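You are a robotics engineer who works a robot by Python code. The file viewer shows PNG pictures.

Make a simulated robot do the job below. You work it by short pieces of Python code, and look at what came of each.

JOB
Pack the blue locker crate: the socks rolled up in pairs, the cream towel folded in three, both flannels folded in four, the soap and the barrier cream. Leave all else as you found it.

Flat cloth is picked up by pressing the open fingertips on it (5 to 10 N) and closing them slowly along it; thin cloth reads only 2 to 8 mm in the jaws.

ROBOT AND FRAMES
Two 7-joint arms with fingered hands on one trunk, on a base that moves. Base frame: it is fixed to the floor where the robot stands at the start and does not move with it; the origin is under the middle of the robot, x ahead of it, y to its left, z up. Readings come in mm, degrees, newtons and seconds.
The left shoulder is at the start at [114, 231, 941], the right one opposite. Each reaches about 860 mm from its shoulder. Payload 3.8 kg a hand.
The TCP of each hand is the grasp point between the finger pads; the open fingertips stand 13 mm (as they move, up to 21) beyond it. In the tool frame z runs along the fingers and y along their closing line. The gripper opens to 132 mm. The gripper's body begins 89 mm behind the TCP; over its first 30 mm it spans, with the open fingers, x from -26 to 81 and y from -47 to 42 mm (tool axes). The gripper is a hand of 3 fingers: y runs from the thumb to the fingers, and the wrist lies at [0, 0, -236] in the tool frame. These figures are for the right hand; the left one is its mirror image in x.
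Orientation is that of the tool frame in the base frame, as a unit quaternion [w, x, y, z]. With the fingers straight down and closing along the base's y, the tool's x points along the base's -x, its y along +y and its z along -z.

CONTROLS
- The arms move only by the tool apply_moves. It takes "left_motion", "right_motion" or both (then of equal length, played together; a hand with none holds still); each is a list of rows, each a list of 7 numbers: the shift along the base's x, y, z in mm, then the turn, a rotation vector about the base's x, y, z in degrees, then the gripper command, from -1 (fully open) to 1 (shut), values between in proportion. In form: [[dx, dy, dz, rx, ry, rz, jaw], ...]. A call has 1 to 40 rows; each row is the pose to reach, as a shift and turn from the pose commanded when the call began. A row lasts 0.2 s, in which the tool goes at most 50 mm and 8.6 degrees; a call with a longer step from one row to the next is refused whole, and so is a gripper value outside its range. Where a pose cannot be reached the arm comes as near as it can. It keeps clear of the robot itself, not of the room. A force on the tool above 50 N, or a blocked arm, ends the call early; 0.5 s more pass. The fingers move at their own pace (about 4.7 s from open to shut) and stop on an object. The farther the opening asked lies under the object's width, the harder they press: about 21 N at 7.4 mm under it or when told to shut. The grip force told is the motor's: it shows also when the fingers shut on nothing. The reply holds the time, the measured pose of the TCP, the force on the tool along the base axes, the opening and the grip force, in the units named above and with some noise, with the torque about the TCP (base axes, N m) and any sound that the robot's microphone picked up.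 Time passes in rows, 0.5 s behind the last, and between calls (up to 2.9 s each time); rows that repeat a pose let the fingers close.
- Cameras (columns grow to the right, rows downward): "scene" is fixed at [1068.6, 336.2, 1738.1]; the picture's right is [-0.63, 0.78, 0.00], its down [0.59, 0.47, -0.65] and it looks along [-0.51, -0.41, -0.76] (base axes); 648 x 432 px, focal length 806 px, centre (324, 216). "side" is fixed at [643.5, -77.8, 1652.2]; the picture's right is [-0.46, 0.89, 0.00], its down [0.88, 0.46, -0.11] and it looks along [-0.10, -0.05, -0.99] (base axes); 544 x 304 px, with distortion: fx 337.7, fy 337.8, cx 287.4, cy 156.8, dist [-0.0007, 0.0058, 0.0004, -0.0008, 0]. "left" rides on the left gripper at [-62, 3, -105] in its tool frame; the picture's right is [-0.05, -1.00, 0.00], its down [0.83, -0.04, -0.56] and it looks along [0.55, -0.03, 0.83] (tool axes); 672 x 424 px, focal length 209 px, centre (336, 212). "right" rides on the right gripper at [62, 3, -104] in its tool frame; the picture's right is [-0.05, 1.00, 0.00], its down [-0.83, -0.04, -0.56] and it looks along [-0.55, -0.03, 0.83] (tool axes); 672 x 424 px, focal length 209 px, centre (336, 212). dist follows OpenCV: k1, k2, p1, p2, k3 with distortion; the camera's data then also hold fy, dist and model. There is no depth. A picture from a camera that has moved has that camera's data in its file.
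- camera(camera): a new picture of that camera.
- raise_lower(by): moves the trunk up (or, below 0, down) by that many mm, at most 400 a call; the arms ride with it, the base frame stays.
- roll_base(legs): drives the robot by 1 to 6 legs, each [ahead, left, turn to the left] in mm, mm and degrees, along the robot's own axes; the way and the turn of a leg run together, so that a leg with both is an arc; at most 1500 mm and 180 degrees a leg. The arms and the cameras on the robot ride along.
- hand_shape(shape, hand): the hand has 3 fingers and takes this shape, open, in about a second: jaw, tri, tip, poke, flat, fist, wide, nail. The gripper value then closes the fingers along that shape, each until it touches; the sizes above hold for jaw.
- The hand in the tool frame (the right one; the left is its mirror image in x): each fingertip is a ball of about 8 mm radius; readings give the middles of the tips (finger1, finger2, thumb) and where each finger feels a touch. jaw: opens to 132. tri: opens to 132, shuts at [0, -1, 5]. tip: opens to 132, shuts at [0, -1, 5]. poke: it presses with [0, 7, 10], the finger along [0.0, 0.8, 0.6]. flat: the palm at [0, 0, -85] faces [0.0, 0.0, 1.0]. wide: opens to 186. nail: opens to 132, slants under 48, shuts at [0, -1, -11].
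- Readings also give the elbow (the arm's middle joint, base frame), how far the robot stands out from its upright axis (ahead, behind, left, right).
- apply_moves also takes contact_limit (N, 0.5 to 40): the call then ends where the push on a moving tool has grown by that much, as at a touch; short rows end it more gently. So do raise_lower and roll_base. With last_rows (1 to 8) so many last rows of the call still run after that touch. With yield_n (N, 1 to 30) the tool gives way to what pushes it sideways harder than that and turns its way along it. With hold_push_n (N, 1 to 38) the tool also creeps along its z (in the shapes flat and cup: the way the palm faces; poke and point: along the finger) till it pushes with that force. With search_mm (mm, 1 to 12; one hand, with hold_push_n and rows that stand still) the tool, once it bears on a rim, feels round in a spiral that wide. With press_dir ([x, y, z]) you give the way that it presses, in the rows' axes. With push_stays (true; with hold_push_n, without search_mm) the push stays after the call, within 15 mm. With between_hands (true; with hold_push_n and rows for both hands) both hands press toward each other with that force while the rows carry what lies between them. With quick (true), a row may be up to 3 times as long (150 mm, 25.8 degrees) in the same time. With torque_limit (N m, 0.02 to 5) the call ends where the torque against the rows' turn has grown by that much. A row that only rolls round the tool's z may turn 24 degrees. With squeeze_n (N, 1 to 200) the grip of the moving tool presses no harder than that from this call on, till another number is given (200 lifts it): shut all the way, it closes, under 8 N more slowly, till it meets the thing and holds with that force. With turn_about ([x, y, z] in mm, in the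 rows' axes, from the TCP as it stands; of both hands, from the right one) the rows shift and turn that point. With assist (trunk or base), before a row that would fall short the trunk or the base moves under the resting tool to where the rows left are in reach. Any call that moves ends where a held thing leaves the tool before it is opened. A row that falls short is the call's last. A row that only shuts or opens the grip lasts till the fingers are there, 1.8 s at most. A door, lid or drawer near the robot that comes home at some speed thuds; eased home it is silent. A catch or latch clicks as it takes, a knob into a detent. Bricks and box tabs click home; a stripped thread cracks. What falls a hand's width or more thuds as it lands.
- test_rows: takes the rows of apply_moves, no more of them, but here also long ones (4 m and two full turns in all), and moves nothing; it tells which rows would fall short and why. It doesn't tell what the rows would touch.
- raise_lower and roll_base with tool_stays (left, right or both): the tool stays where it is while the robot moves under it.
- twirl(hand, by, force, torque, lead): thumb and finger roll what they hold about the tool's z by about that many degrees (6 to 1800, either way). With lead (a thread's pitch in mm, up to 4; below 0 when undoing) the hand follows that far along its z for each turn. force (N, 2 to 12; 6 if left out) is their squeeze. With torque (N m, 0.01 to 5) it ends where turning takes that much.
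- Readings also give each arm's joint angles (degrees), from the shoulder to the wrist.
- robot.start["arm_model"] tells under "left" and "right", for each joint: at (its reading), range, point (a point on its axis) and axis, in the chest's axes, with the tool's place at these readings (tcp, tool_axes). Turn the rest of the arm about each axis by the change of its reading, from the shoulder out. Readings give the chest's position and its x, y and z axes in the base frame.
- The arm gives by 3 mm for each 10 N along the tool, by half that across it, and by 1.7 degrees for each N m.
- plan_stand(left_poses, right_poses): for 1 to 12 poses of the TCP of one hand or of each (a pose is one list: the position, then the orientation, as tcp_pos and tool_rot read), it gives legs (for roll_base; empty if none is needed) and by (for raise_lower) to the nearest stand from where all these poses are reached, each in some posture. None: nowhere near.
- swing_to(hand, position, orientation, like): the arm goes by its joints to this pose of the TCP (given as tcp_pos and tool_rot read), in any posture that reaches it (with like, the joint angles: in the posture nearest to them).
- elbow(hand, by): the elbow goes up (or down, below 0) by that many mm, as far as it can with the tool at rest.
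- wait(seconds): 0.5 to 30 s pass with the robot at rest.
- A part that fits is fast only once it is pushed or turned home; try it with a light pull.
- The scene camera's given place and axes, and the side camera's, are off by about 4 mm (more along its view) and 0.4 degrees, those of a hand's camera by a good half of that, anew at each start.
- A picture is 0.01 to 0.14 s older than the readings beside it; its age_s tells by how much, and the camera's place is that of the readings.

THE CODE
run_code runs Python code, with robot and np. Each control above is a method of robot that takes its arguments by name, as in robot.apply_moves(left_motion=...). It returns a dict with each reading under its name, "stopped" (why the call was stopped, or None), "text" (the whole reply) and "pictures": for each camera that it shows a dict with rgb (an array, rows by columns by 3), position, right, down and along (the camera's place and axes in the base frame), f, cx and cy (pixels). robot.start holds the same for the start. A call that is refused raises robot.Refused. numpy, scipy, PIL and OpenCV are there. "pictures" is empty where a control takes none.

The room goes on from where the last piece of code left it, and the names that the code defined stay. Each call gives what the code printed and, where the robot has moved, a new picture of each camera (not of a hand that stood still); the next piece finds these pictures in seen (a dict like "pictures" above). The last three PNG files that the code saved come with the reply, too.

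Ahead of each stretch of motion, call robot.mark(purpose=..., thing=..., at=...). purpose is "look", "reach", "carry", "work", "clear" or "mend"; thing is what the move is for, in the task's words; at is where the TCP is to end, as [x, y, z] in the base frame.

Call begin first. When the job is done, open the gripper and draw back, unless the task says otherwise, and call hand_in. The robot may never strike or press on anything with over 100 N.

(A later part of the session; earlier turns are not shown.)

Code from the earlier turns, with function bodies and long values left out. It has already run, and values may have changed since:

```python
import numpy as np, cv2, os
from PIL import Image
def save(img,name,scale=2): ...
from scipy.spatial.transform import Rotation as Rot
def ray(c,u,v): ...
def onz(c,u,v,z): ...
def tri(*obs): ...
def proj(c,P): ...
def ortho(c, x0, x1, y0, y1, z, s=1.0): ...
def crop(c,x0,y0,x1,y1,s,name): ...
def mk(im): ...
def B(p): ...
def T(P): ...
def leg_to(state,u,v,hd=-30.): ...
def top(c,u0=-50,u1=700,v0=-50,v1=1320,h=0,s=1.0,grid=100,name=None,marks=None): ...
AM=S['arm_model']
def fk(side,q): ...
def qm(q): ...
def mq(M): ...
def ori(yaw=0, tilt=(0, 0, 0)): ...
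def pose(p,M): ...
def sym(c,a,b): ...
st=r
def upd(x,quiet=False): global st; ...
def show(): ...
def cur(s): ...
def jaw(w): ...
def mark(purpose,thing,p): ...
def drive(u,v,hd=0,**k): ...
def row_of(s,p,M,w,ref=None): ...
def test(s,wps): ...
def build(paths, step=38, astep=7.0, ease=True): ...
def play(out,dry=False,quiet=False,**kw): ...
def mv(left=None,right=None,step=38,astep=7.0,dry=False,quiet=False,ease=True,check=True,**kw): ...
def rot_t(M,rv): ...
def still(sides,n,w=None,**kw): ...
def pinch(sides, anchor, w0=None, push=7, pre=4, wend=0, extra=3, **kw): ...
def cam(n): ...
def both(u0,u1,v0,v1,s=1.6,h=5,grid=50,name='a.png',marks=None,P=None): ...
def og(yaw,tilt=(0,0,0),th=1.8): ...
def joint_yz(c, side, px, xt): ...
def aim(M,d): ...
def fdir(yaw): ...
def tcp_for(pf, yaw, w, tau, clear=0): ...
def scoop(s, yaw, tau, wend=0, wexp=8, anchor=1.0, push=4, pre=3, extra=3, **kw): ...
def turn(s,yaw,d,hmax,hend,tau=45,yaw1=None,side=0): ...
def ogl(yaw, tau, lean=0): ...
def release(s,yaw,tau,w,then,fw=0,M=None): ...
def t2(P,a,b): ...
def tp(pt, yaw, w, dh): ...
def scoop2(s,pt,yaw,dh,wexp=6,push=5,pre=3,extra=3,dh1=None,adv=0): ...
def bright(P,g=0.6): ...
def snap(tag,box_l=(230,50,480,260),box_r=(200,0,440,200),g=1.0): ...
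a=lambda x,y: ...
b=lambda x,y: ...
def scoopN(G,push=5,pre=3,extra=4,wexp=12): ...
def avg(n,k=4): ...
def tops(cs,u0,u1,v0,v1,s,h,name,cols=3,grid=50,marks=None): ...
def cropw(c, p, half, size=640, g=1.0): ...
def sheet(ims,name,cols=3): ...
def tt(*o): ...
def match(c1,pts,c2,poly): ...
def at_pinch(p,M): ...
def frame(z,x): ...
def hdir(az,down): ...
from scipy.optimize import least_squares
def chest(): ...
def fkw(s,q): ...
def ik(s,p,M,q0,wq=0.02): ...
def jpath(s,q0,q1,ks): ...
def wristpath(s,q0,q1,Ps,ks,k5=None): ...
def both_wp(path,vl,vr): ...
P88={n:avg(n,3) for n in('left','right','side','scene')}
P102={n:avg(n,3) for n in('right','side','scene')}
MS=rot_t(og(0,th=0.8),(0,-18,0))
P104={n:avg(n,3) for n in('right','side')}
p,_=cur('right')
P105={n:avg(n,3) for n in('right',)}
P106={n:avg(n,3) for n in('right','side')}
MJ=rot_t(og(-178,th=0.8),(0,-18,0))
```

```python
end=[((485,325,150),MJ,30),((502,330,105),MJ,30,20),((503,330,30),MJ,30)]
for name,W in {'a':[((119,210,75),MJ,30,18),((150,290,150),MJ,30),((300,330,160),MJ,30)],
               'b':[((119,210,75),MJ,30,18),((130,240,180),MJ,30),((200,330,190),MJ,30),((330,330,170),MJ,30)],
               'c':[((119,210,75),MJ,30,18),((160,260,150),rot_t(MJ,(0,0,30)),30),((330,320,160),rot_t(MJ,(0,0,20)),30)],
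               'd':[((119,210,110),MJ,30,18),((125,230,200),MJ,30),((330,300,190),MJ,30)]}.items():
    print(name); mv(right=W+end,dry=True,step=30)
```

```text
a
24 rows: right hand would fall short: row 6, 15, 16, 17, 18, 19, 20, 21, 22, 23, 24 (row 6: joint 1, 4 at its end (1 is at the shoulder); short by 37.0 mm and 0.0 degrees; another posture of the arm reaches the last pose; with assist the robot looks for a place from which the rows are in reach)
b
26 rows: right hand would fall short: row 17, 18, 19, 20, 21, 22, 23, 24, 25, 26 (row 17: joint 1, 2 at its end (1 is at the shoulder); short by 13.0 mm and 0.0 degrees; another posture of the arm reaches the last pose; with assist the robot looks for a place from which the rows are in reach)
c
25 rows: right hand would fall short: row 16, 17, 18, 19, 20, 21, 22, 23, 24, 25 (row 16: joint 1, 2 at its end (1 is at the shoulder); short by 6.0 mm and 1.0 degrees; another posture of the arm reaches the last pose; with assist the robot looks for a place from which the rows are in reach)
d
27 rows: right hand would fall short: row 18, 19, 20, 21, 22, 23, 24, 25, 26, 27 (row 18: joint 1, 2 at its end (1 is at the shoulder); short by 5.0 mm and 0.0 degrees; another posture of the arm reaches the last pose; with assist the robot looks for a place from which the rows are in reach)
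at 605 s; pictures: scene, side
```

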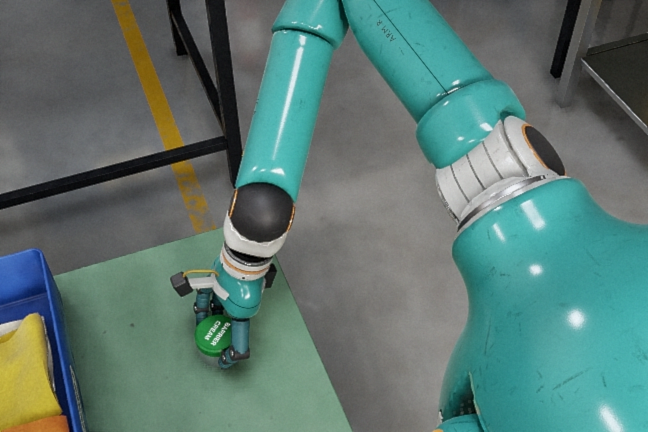

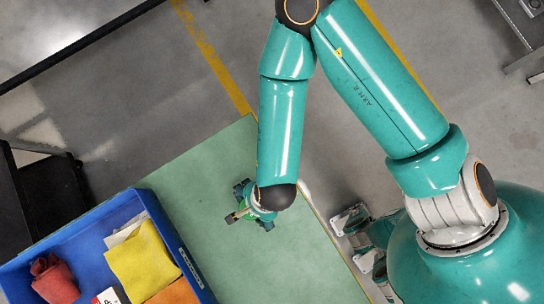

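```python
def selfmotion(s,p,M,q0,hs):
    rg=np.array(AM[s]['range']); q=np.array(q0,float); out=[]
    for he in hs:
        q0_=np.clip(q,rg[:,0]+2.1,rg[:,1]-2.1)
        def f(q):
            a,R_,pts=fkw(s,q); return np.r_[a-p,4*Rot.from_matrix(R_@M.T).as_rotvec(degrees=True),0.5*(pts[3][2]-he),0.02*(q-q0_)]
        x=least_squares(f,q0_,bounds=(rg[:,0]+2,rg[:,1]-2)); q=x.x
        print(he,np.round(q),np.round(fkw(s,q)[2][3]),round(np.linalg.norm(x.fun[:6]),1))
q=np.array(st['right_joint angles'],float)
for p in [(119,210,60),(125,205,100),(150,200,140),(175,200,150)]:
    q,e=ik('right',np.array(p,float),MJ,q); print(p,np.round(q),round(e,1),np.round(fkw('right',q)[2][3]))
selfmotion('right',np.array((175,200,150.)),MJ,q,np.arange(fkw('right',q)[2][3][2],240,-25))
```

```text
(119, 210, 60) [-38.  97.  27. 142.  63. -58. 144.] 0.0 [-160.   29.  400.]
(125, 205, 100) [-38.  93.  38. 142.  72. -66. 136.] 0.0 [-178.   28.  387.]
(150, 200, 140) [-34.  95.  44. 137.  82. -71. 133.] 0.0 [-164.   29.  397.]
(175, 200, 150) [-33. 101.  43. 133.  85. -68. 132.] 0.0 [-140.   33.  418.]
417.6752732283089 [-33. 101.  43. 133.  85. -68. 132.] [-140.   33.  418.] 0.0
392.6752732283089 [-19.  97.  32. 134.  84. -73. 132.] [-140.   28.  393.] 0.0
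367.6752732283089 [-10.  93.  26. 134.  83. -78. 132.] [-138.   25.  368.] 0.0
342.6752732283089 [ -4.  88.  23. 134.  81. -83. 131.] [-136.   25.  343.] 0.0
317.6752732283089 [ -0.  84.  22. 135.  80. -88. 130.] [-132.   26.  318.] 0.0
292.6752732283089 [  4.  80.  21. 135.  78. -93. 129.] [-127.   29.  293.] 0.0
267.6752732283089 [  7.  75.  21. 135.  76. -98. 128.] [-121.   35.  268.] 0.0
242.67527322830892 [  10.   70.   21.  135.   75. -103.  127.] [-113.   43.  243.] 0.0
at 605 s; pictures: none, as the robot has not moved
```

```python
mark('carry','barrier cream',(503,330,31))
mv(right=[((120,210,70),MJ,30,18),((185,205,152),MJ,30,24)],quiet=True)
upd(robot.elbow(hand='right',by=-100))
W=[((330,265,162),MJ,30),((480,322,152),MJ,30),((502,330,105),MJ,30,20)]
ok=mv(right=W+[((503,330,30),MJ,30)],dry=True,step=30)
if ok:
    mv(right=W,step=30)
    P107={n:avg(n,4) for n in('right',)}
```

```text
8 rows: every row is in reach
t 608.6 stopped None | base [-172.2  591.1] -0.4 chest z 1167.5
  left [310.  859.8 189.5] z [  1. -38. -93.] y [-98.  16.  -7.] w 28.4 gf 0.0 F [-0.1  0.3 -1.2] q [ 118.   83. -112.   97.  -48.   63.   13.]
  right [184.8 204.9 151.8] z [ 31.  -2. -95.] y [   3. -100.    3.] w 48.4 gf 8.6 F [-0.3 -0.1 -0.5] q [  2.  88.  18. 134.  80. -85. 132.]
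   > right_touch: [[10.6, 25.4, 3.3], [-11.1, 27.4, 4.9], [-0.6, -27.0, 4.2]]
   > stops so far: 1
17 rows: every row is in reach
15 rows: every row is in reach
t 612.0 stopped None | base [-172.2  591.1] -0.4 chest z 1166.4
  left [310.  859.4 190.5] z [  1. -37. -93.] y [-98.  16.  -7.] w 28.4 gf 0.0 F [ 0.2  0.1 -1.2] q [ 119.   83. -112.   98.  -49.   63.   13.]
  right [502.2 330.9 104.6] z [ 31.  -1. -95.] y [   3. -100.    2.] w 48.4 gf 9.2 F [-0.5 -0.2 -0.8] q [ 76.  43. -40.  63.  57. -86. 116.]
   > right_touch: [[10.5, 25.9, 3.0], [-10.6, 26.3, 4.5], [-0.9, -26.6, 3.9]]
   > right joints allow a turn about the tool's z of: [60.0, -290.0]
   > stops so far: 1
at 612 s; pictures: scene, right, side
```

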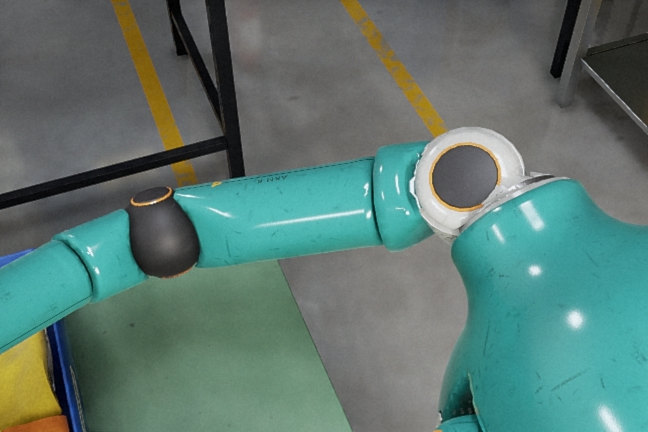

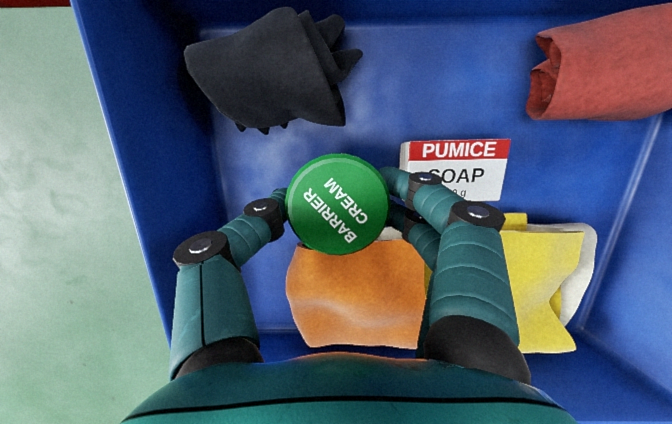

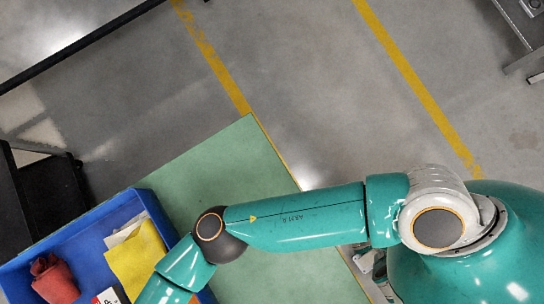

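```python
mv(right=[((506,333,41),MJ,30,16)],quiet=True)
mv(right=[((506,333,26),MJ,30,3)],contact_limit=2.5,ease=False)
P108={n:avg(n,4) for n in('right',)}
p,_=cur('right')
mark('clear','barrier cream',(490,300,170))
mv(right=[(p+[0,0,0.5],MJ,74,0.1)],ease=False,quiet=True)
mv(right=[(p+[-6,0,50],MJ,76,16),((492,290,150),MJ,80),((492,255,175),MJ,90)],step=26)
P109={n:avg(n,4) for n in('right','side','scene')}
crop(P109['right'],130,130,600,370,4,'a.png'); crop(P108['right'],180,150,672,380,3.9,'b.png')
```

```text
5 rows: every row is in reach
6 rows: every row is in reach
t 614.9 stopped stopped in row 5 (right hand): the force on the tool changed by as much as was asked; the commanded pose now lies on the row's line, as far along as the tool got | base [-172.2  591.1] -0.4 chest z 1166.4
  left [309.8 859.6 190.2] z [  1. -37. -93.] y [-98.  16.  -7.] w 28.4 gf 0.0 F [ 0.   0.1 -1.2] q [ 119.   83. -112.   98.  -49.   63.   13.]
  right [506.  333.5  34.8] z [ 31.  -2. -95.] y [   3. -100.    3.] w 48.4 gf 9.0 F [-0.6 -0.2  1.1] q [ 72.  39. -43.  58.  55. -78. 114.]
   > right_touch: [[9.5, 26.5, 2.9], [-10.3, 27.1, 5.0], [-0.5, -27.4, 4.1]]
   > right joints allow a turn about the tool's z of: [100.0, -290.0]
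   > stops so far: 1
   > stopped in row 5 (right hand): the force on the tool changed by as much as was asked; the commanded pose now lies on the row's line, as far along as the tool got
5 rows: every row is in reach
9 rows: every row is in reach
t 619.2 stopped None | base [-172.2  591.1] -0.4 chest z 1166.4
  left [309.7 859.5 190.1] z [  1. -38. -93.] y [-98.  16.  -7.] w 28.4 gf 0.1 F [ 0.3  0.3 -1.3] q [ 119.   83. -112.   98.  -49.   63.   13.]
  right [491.9 254.7 174.6] z [ 31.  -1. -95.] y [   3. -100.    2.] w 87.0 gf 0.1 F [-0.5 -0.1  0. ] q [ 79.  52. -37.  64.  63. -91. 108.]
   > right joints allow a turn about the tool's z of: [70.0, -280.0]
   > stops so far: 1
at 619 s; pictures: scene, right, side, a.png, b.png
```

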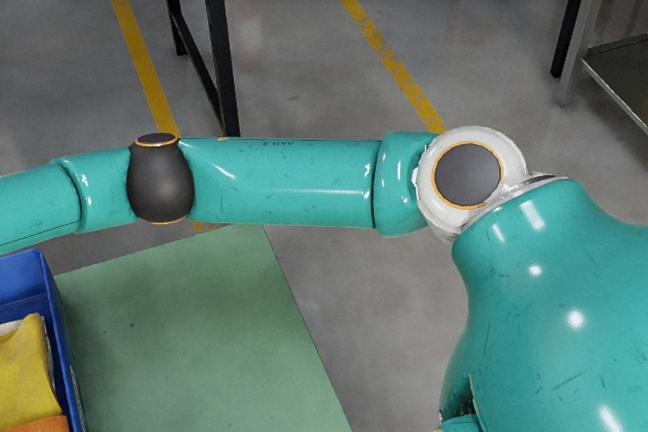

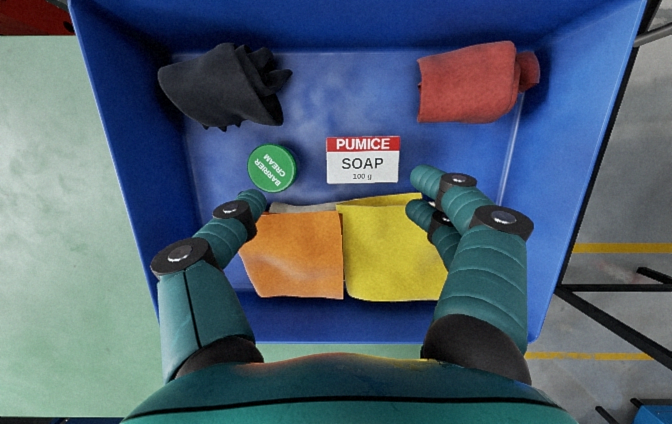

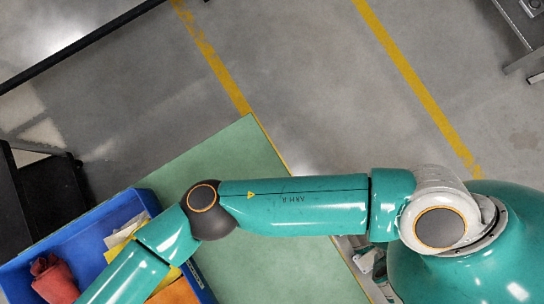

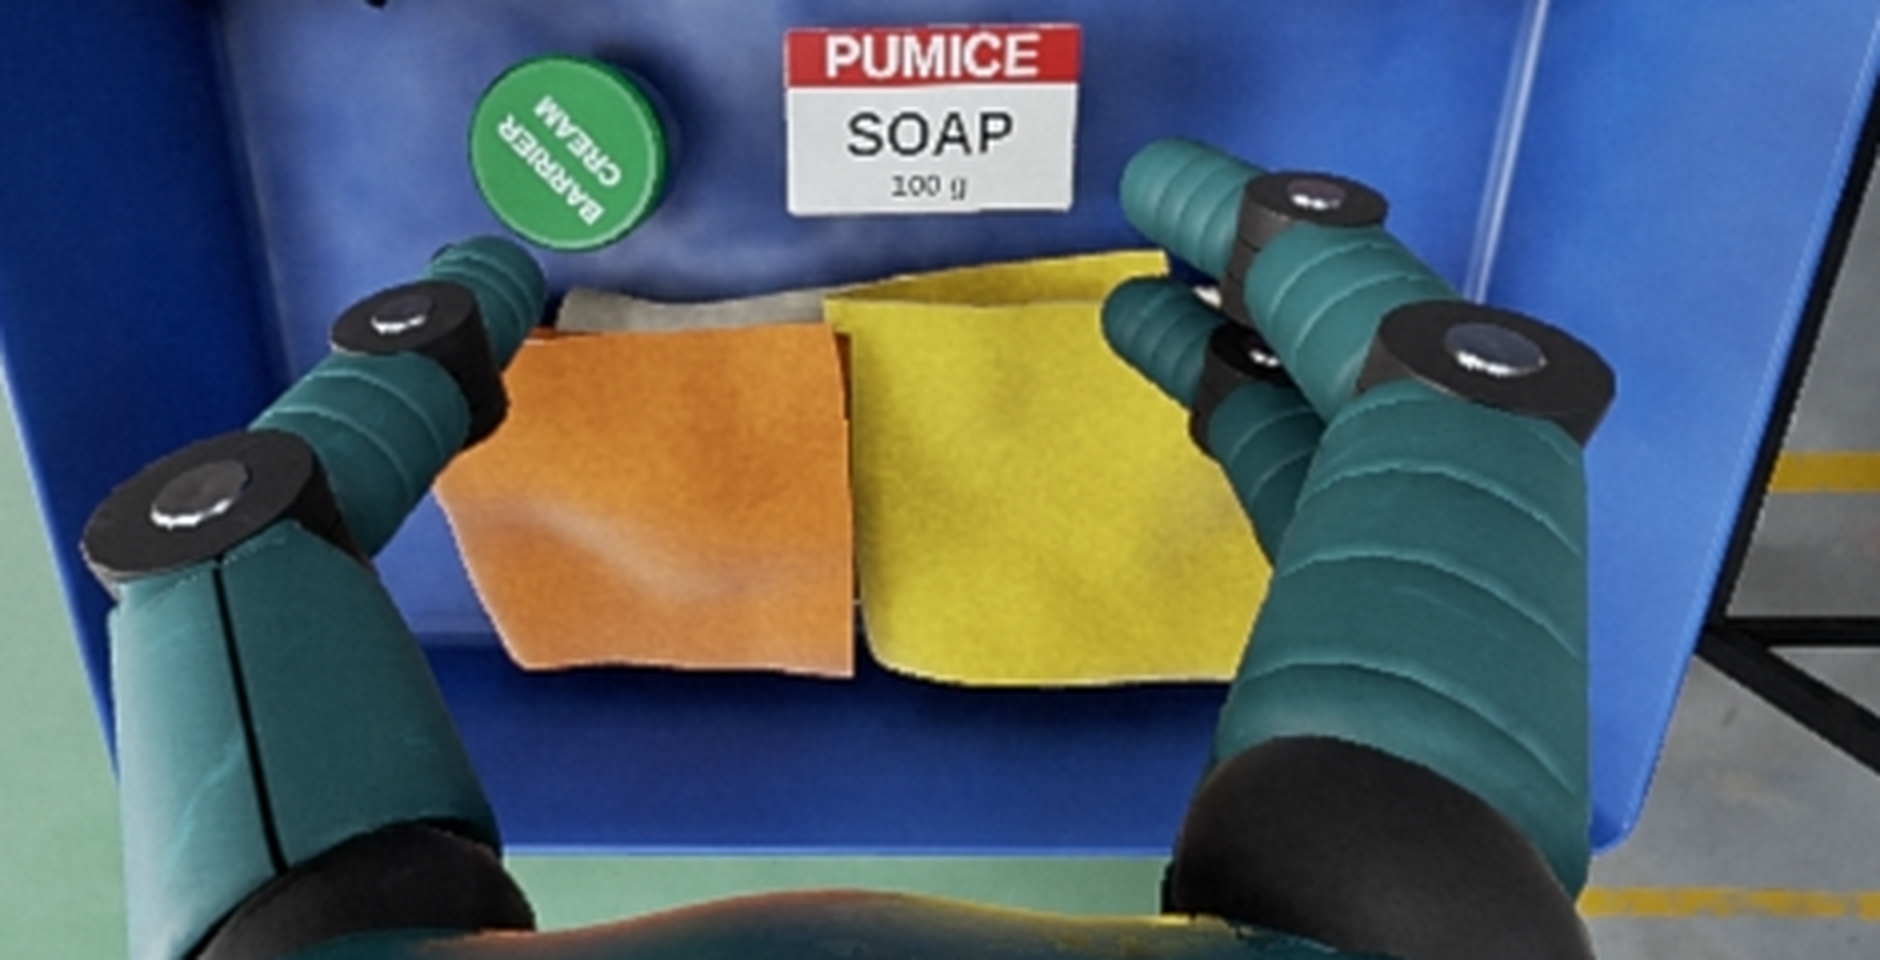

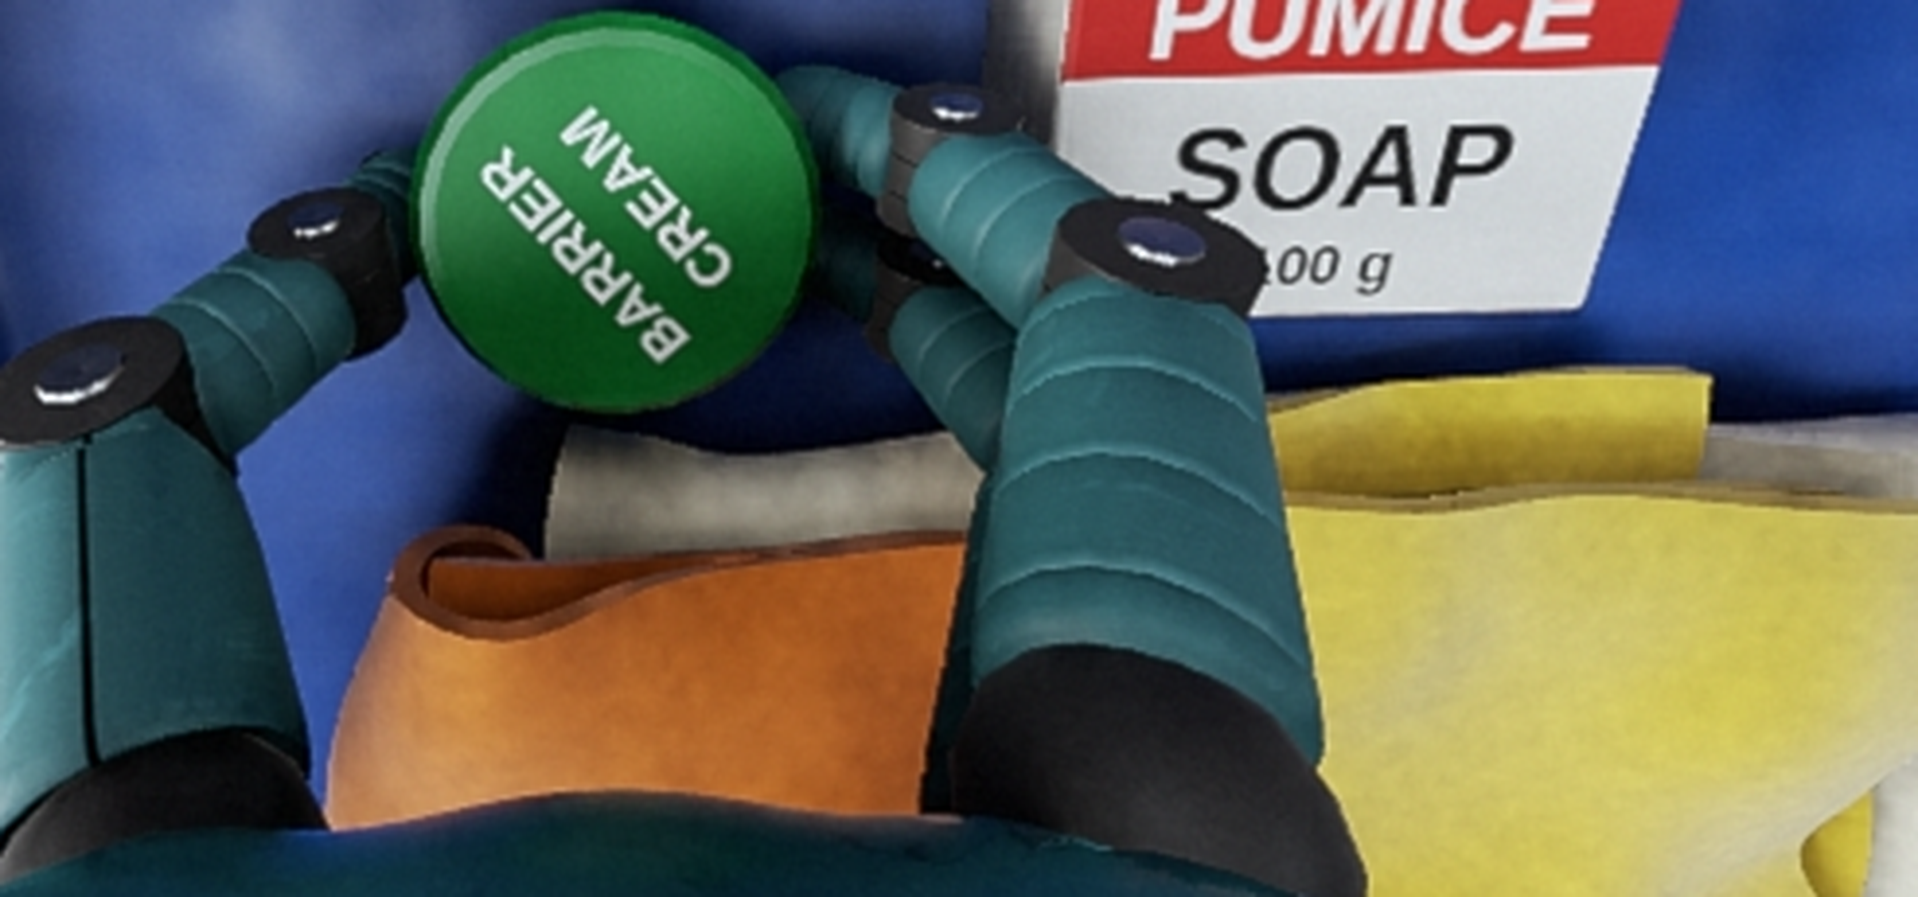

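```python
from scipy.ndimage import gaussian_filter as gf
def hp(c,h,box,s=2):
    im=top(c,*box,h=h,s=s,grid=0).astype('f4'); g=im.sum(2)
    ok=(im[...,0]>im[...,2]*1.25)&(g>60)
    l=np.log(g+1); a=gf(l,1.0)-gf(l,4.5); a=np.clip(a,-0.03,0.03)
    return a*gf(ok*1.,3).__ge__(0.97),gf(ok*1.,3)>=0.97
box=(315,480,70,400); hs=np.arange(20,80,1.0)
views=[P102['right'],P107['right'],P108['right'],P109['right'],P88['right']]
SC=[]
for h in hs:
    A=[hp(c,h,box) for c in views]; num=0;den=0
    for i in range(5):
        for j in range(i):
            m=A[i][1]&A[j][1]
            if i==4: m=m&(np.arange(m.shape[1])[None,:]>(400-235)*2)
            a,b=A[i][0]*m,A[j][0]*m
            n=gf(a*b,14)/np.sqrt(gf(a*a,14)*gf(b*b,14)+1e-12); w=gf(m*1.,14); num=num+n*w; den=den+w
    SC.append(num/(den+0.3))
SC=np.array(SC); Hm=hs[SC.argmax(0)]; Q=SC.max(0)
print('v:   ',list(range(370,90,-20)))
for u in range(455,325,-15):
    print(u,[('%d'%Hm[(480-u)*2,(400-v)*2] if Q[(480-u)*2,(400-v)*2]>0.15 else '-') for v in range(370,90,-20)])
print(Q.mean())
im=cv2.applyColorMap(((Hm-20)/60*255).astype('u1'),cv2.COLORMAP_JET)[...,::-1]*(Q>0.15)[...,None]
Image.fromarray(np.hstack([im.astype('u1'),top(P102['right'],*box,h=42,s=2,grid=50)])).resize((1900,475)).save('a.png')
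```

```text
v:    [370, 350, 330, 310, 290, 270, 250, 230, 210, 190, 170, 150, 130, 110]
455 ['-', '63', '47', '-', '-', '44', '74', '40', '39', '43', '44', '49', '50', '48']
440 ['24', '63', '-', '-', '44', '45', '46', '-', '46', '43', '43', '47', '50', '48']
425 ['-', '-', '54', '51', '51', '45', '48', '-', '45', '42', '43', '47', '50', '49']
410 ['-', '-', '64', '63', '56', '51', '51', '-', '42', '41', '42', '49', '50', '44']
395 ['59', '66', '59', '59', '58', '58', '54', '43', '42', '41', '42', '46', '46', '40']
380 ['42', '49', '49', '60', '59', '55', '57', '-', '43', '42', '46', '47', '43', '39']
365 ['41', '43', '48', '49', '-', '-', '50', '-', '-', '44', '50', '46', '44', '41']
350 ['39', '49', '-', '44', '46', '47', '52', '28', '47', '55', '56', '50', '79', '51']
335 ['28', '41', '39', '40', '39', '44', '44', '52', '60', '62', '64', '79', '60', '71']
0.21595379288510708
at 619 s; pictures: a.png
```

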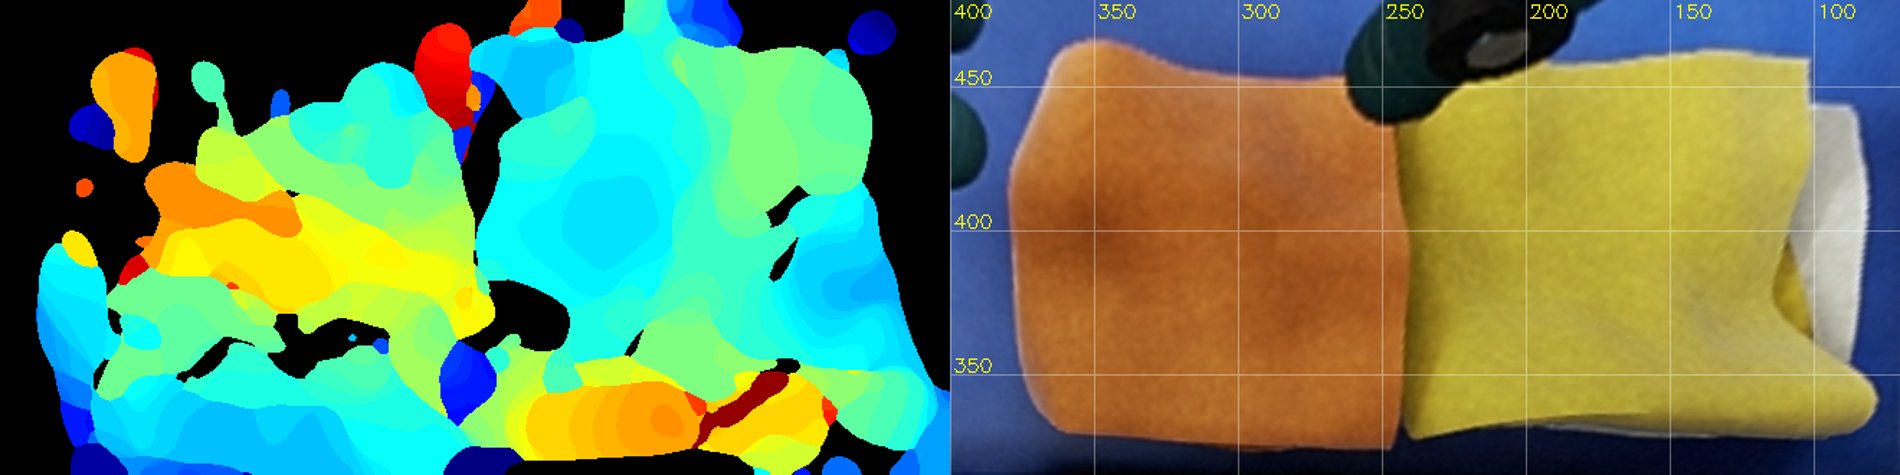

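```python
import inspect
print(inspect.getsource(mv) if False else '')
show()
r=robot.camera(camera='scene'); 
from PIL import Image
im=r['pictures']['scene']['rgb']; Image.fromarray(im).resize((1296,864),Image.LANCZOS).save('fin_scene.png')
r=robot.camera(camera='side'); 
im=r['pictures']['side']['rgb']; Image.fromarray(im).resize((1632,912),Image.LANCZOS).save('fin_side.png')
r=robot.camera(camera='right'); 
im=r['pictures']['right']['rgb']; Image.fromarray(im).resize((1344,848),Image.LANCZOS).save('fin_right.png')
print(r['text'][:1500])
```

```text
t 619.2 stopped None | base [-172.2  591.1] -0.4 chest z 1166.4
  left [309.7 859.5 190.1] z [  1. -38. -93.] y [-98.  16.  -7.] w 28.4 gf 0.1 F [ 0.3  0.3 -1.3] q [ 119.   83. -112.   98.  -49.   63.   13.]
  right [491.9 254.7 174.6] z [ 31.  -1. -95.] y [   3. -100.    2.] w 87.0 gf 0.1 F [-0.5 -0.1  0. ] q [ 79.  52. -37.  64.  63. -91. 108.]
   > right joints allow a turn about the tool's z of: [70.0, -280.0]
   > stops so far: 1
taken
at 619 s; pictures: fin_scene.png, fin_side.png, fin_right.png
```

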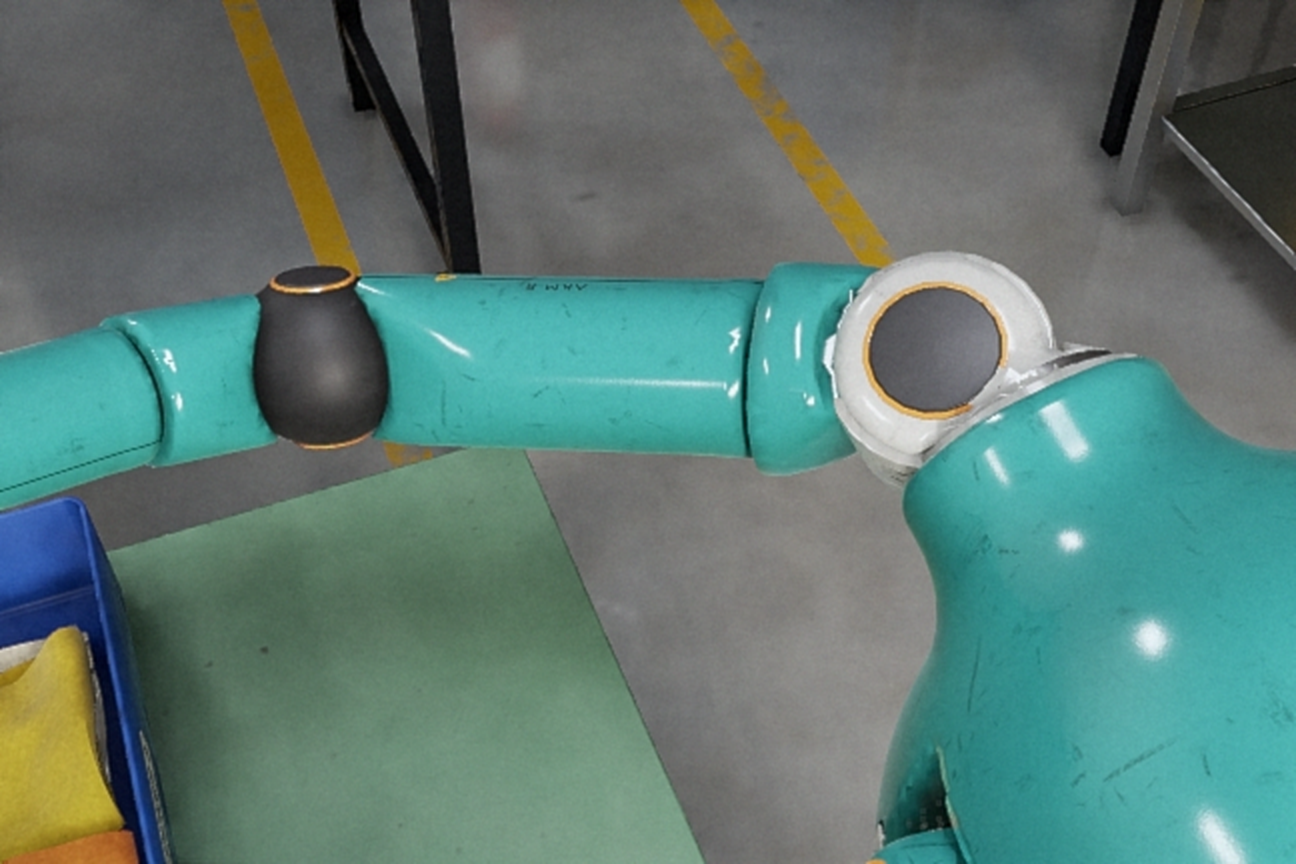

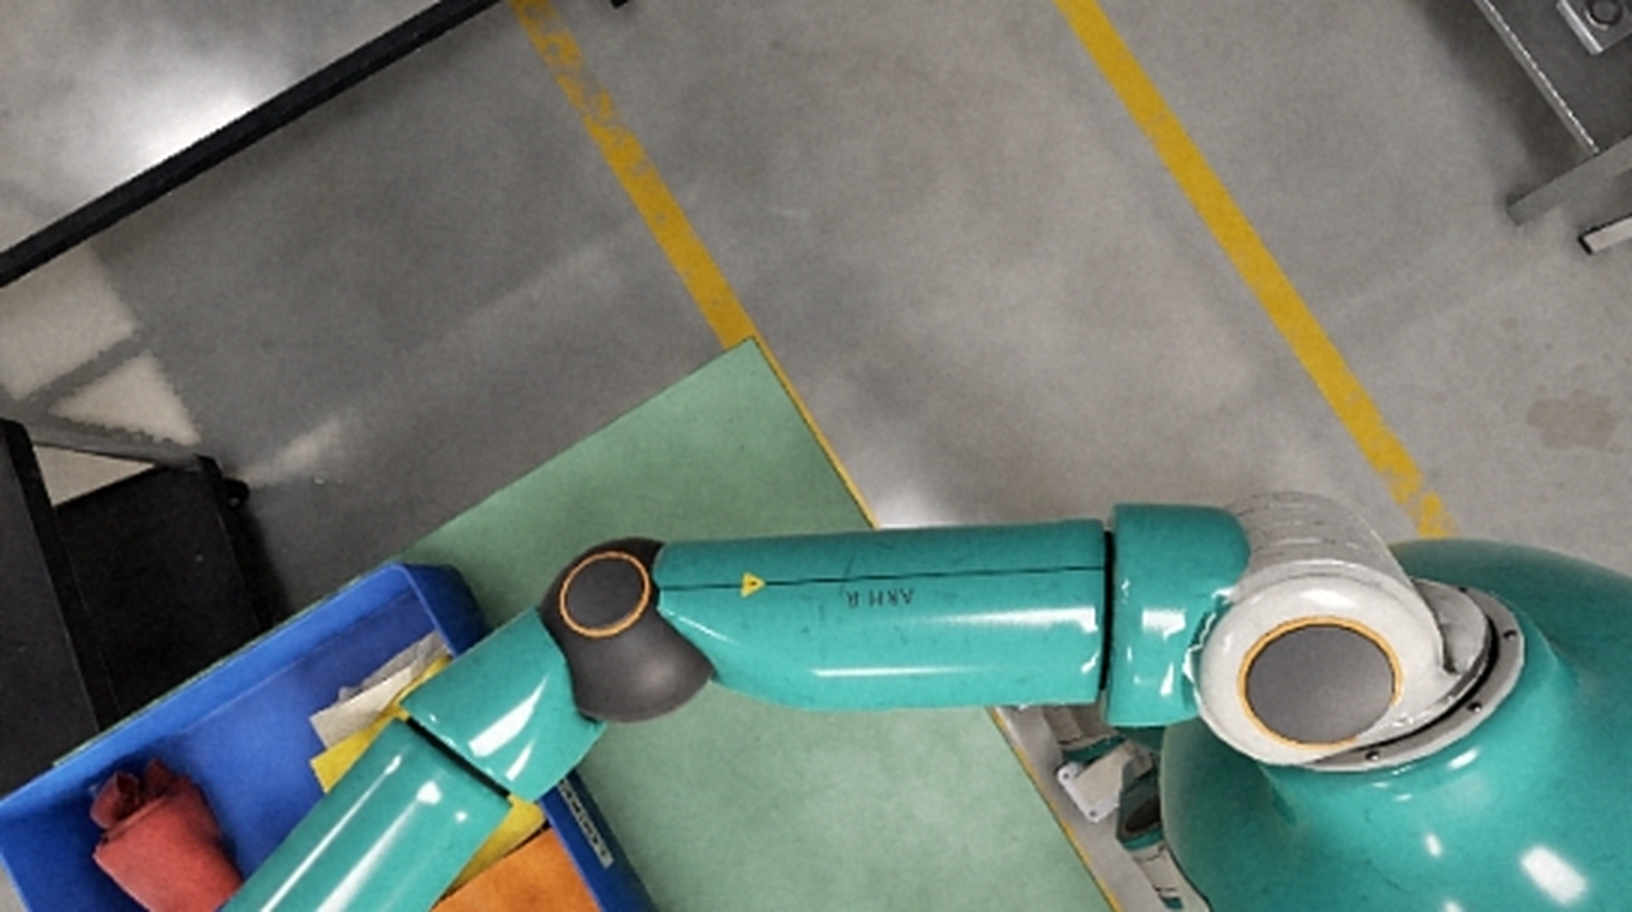

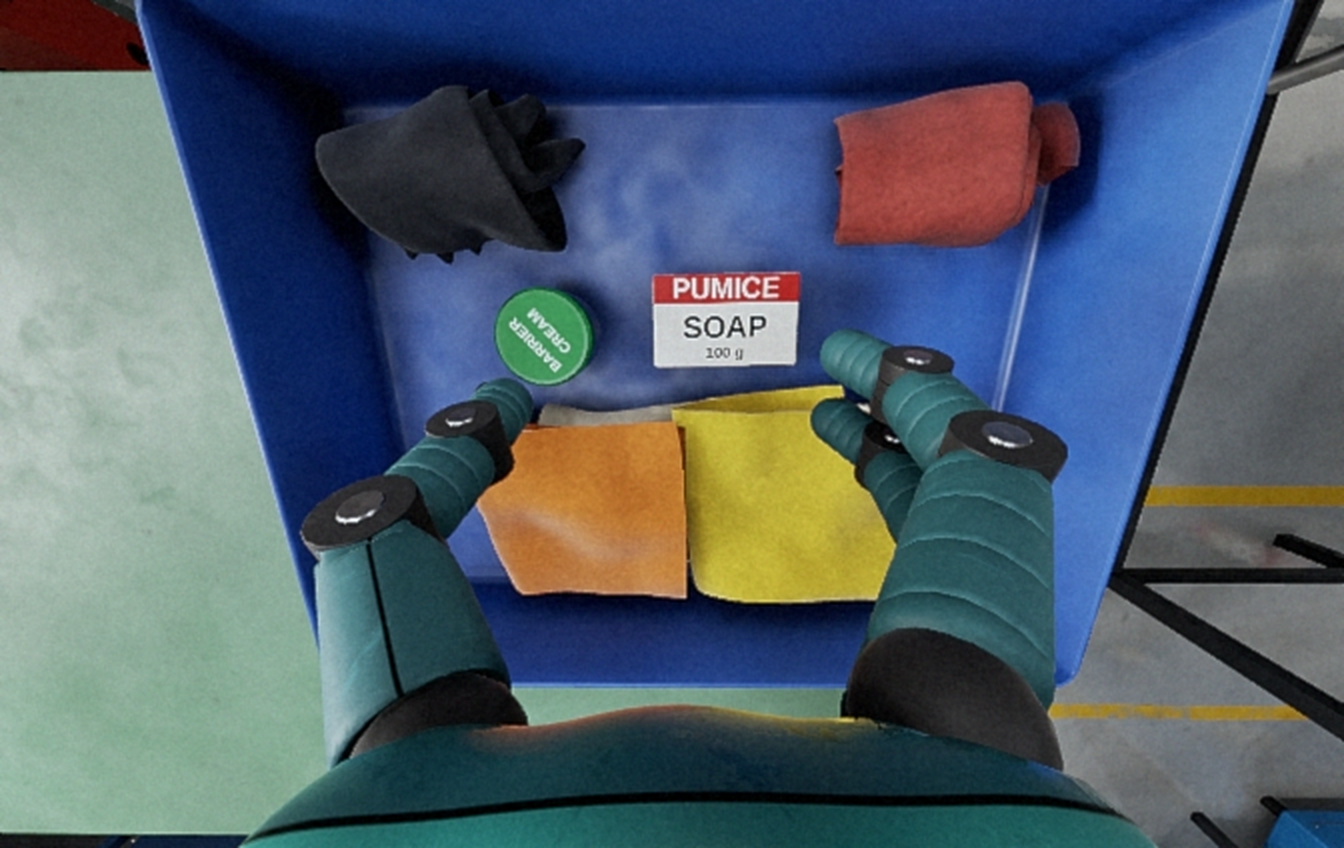

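```python
pl,Ml=cur('left')[:2]; pr,Mr=cur('right')[:2]
print(pl,pr)
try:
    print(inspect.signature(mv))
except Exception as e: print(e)
mv(left=[(np.array([290,860,230.]),Ml,132)],right=[(np.array([300,270,260.]),Mr,132)],dry=True)
```

```text
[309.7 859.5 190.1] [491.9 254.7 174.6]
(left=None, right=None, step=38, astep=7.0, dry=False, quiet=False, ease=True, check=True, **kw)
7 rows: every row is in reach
at 619 s; pictures: scene, side
```

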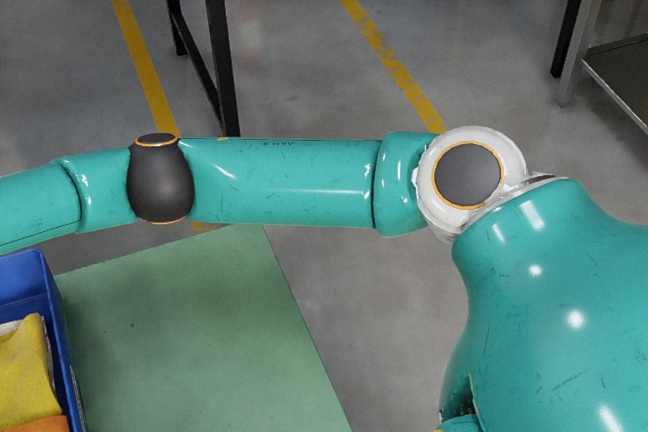

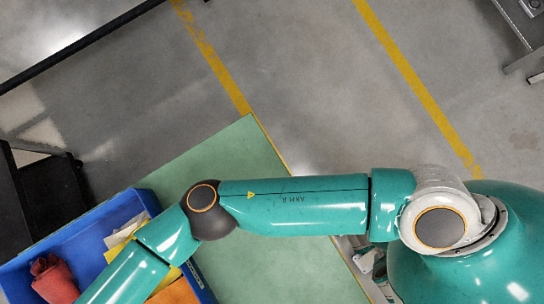

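```python
mark('clear','blue locker crate',np.array([300,270,260.]))
mv(left=[(pl,Ml,132)],right=[(np.array([300,270,260.]),Mr,132)],step=24,squeeze_n=200)
show()
```

```text
10 rows: every row is in reach
t 621.7 stopped None | base [-172.2  591.1] -0.4 chest z 1166.5
  left [309.9 859.5 190.6] z [  1. -37. -93.] y [-98.  16.  -7.] w 131.1 gf 0.1 F [ 0.   0.4 -1.3] q [ 119.   83. -112.   98.  -49.   63.   13.]
  right [300.5 270.1 260.2] z [ 31.  -1. -95.] y [   3. -100.    2.] w 131.7 gf 0.2 F [-0.5 -0.2  0.5] q [  70.   80.  -29.  114.   86. -101.  136.]
   > left joints allow a turn about the tool's z of: [190.0, -170.0]
   > right joints allow a turn about the tool's z of: [30.0, -300.0]
   > stops so far: 1
t 621.7 stopped None | base [-172.2  591.1] -0.4 chest z 1166.5
  left [309.9 859.5 190.6] z [  1. -37. -93.] y [-98.  16.  -7.] w 131.1 gf 0.1 F [ 0.   0.4 -1.3] q [ 119.   83. -112.   98.  -49.   63.   13.]
  right [300.5 270.1 260.2] z [ 31.  -1. -95.] y [   3. -100.    2.] w 131.7 gf 0.2 F [-0.5 -0.2  0.5] q [  70.   80.  -29.  114.   86. -101.  136.]
   > left joints allow a turn about the tool's z of: [190.0, -170.0]
   > right joints allow a turn about the tool's z of: [30.0, -300.0]
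   > stops so far: 1
at 622 s; pictures: scene, right, left, side
```

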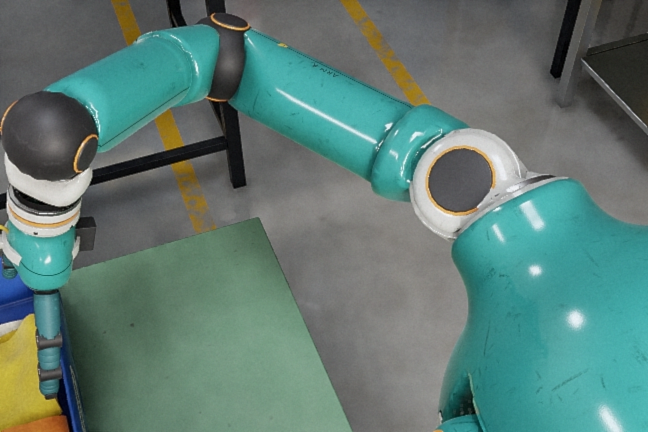

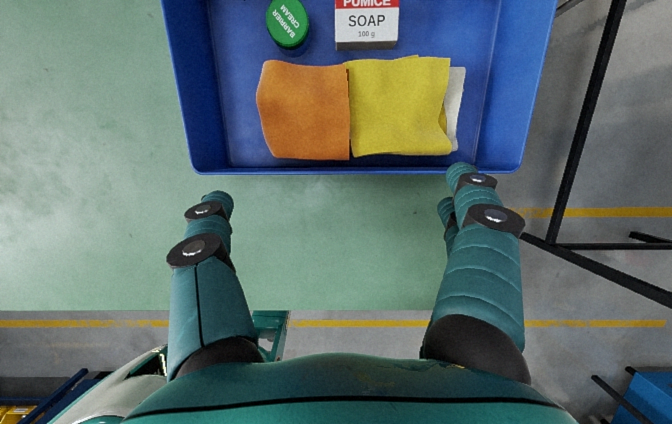

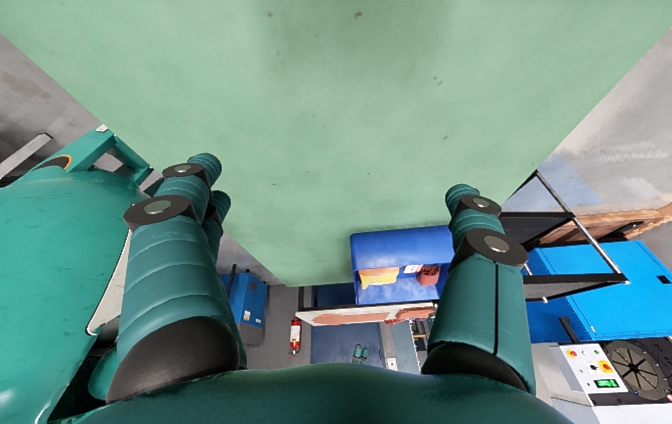

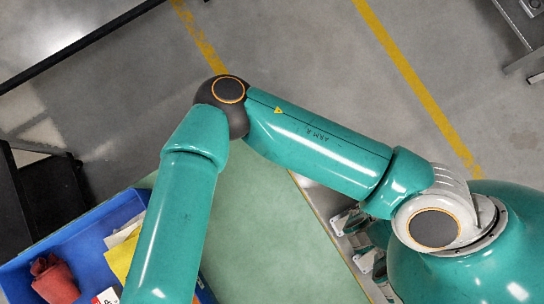

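Request:
hand_in()

```text
Handed in.
```

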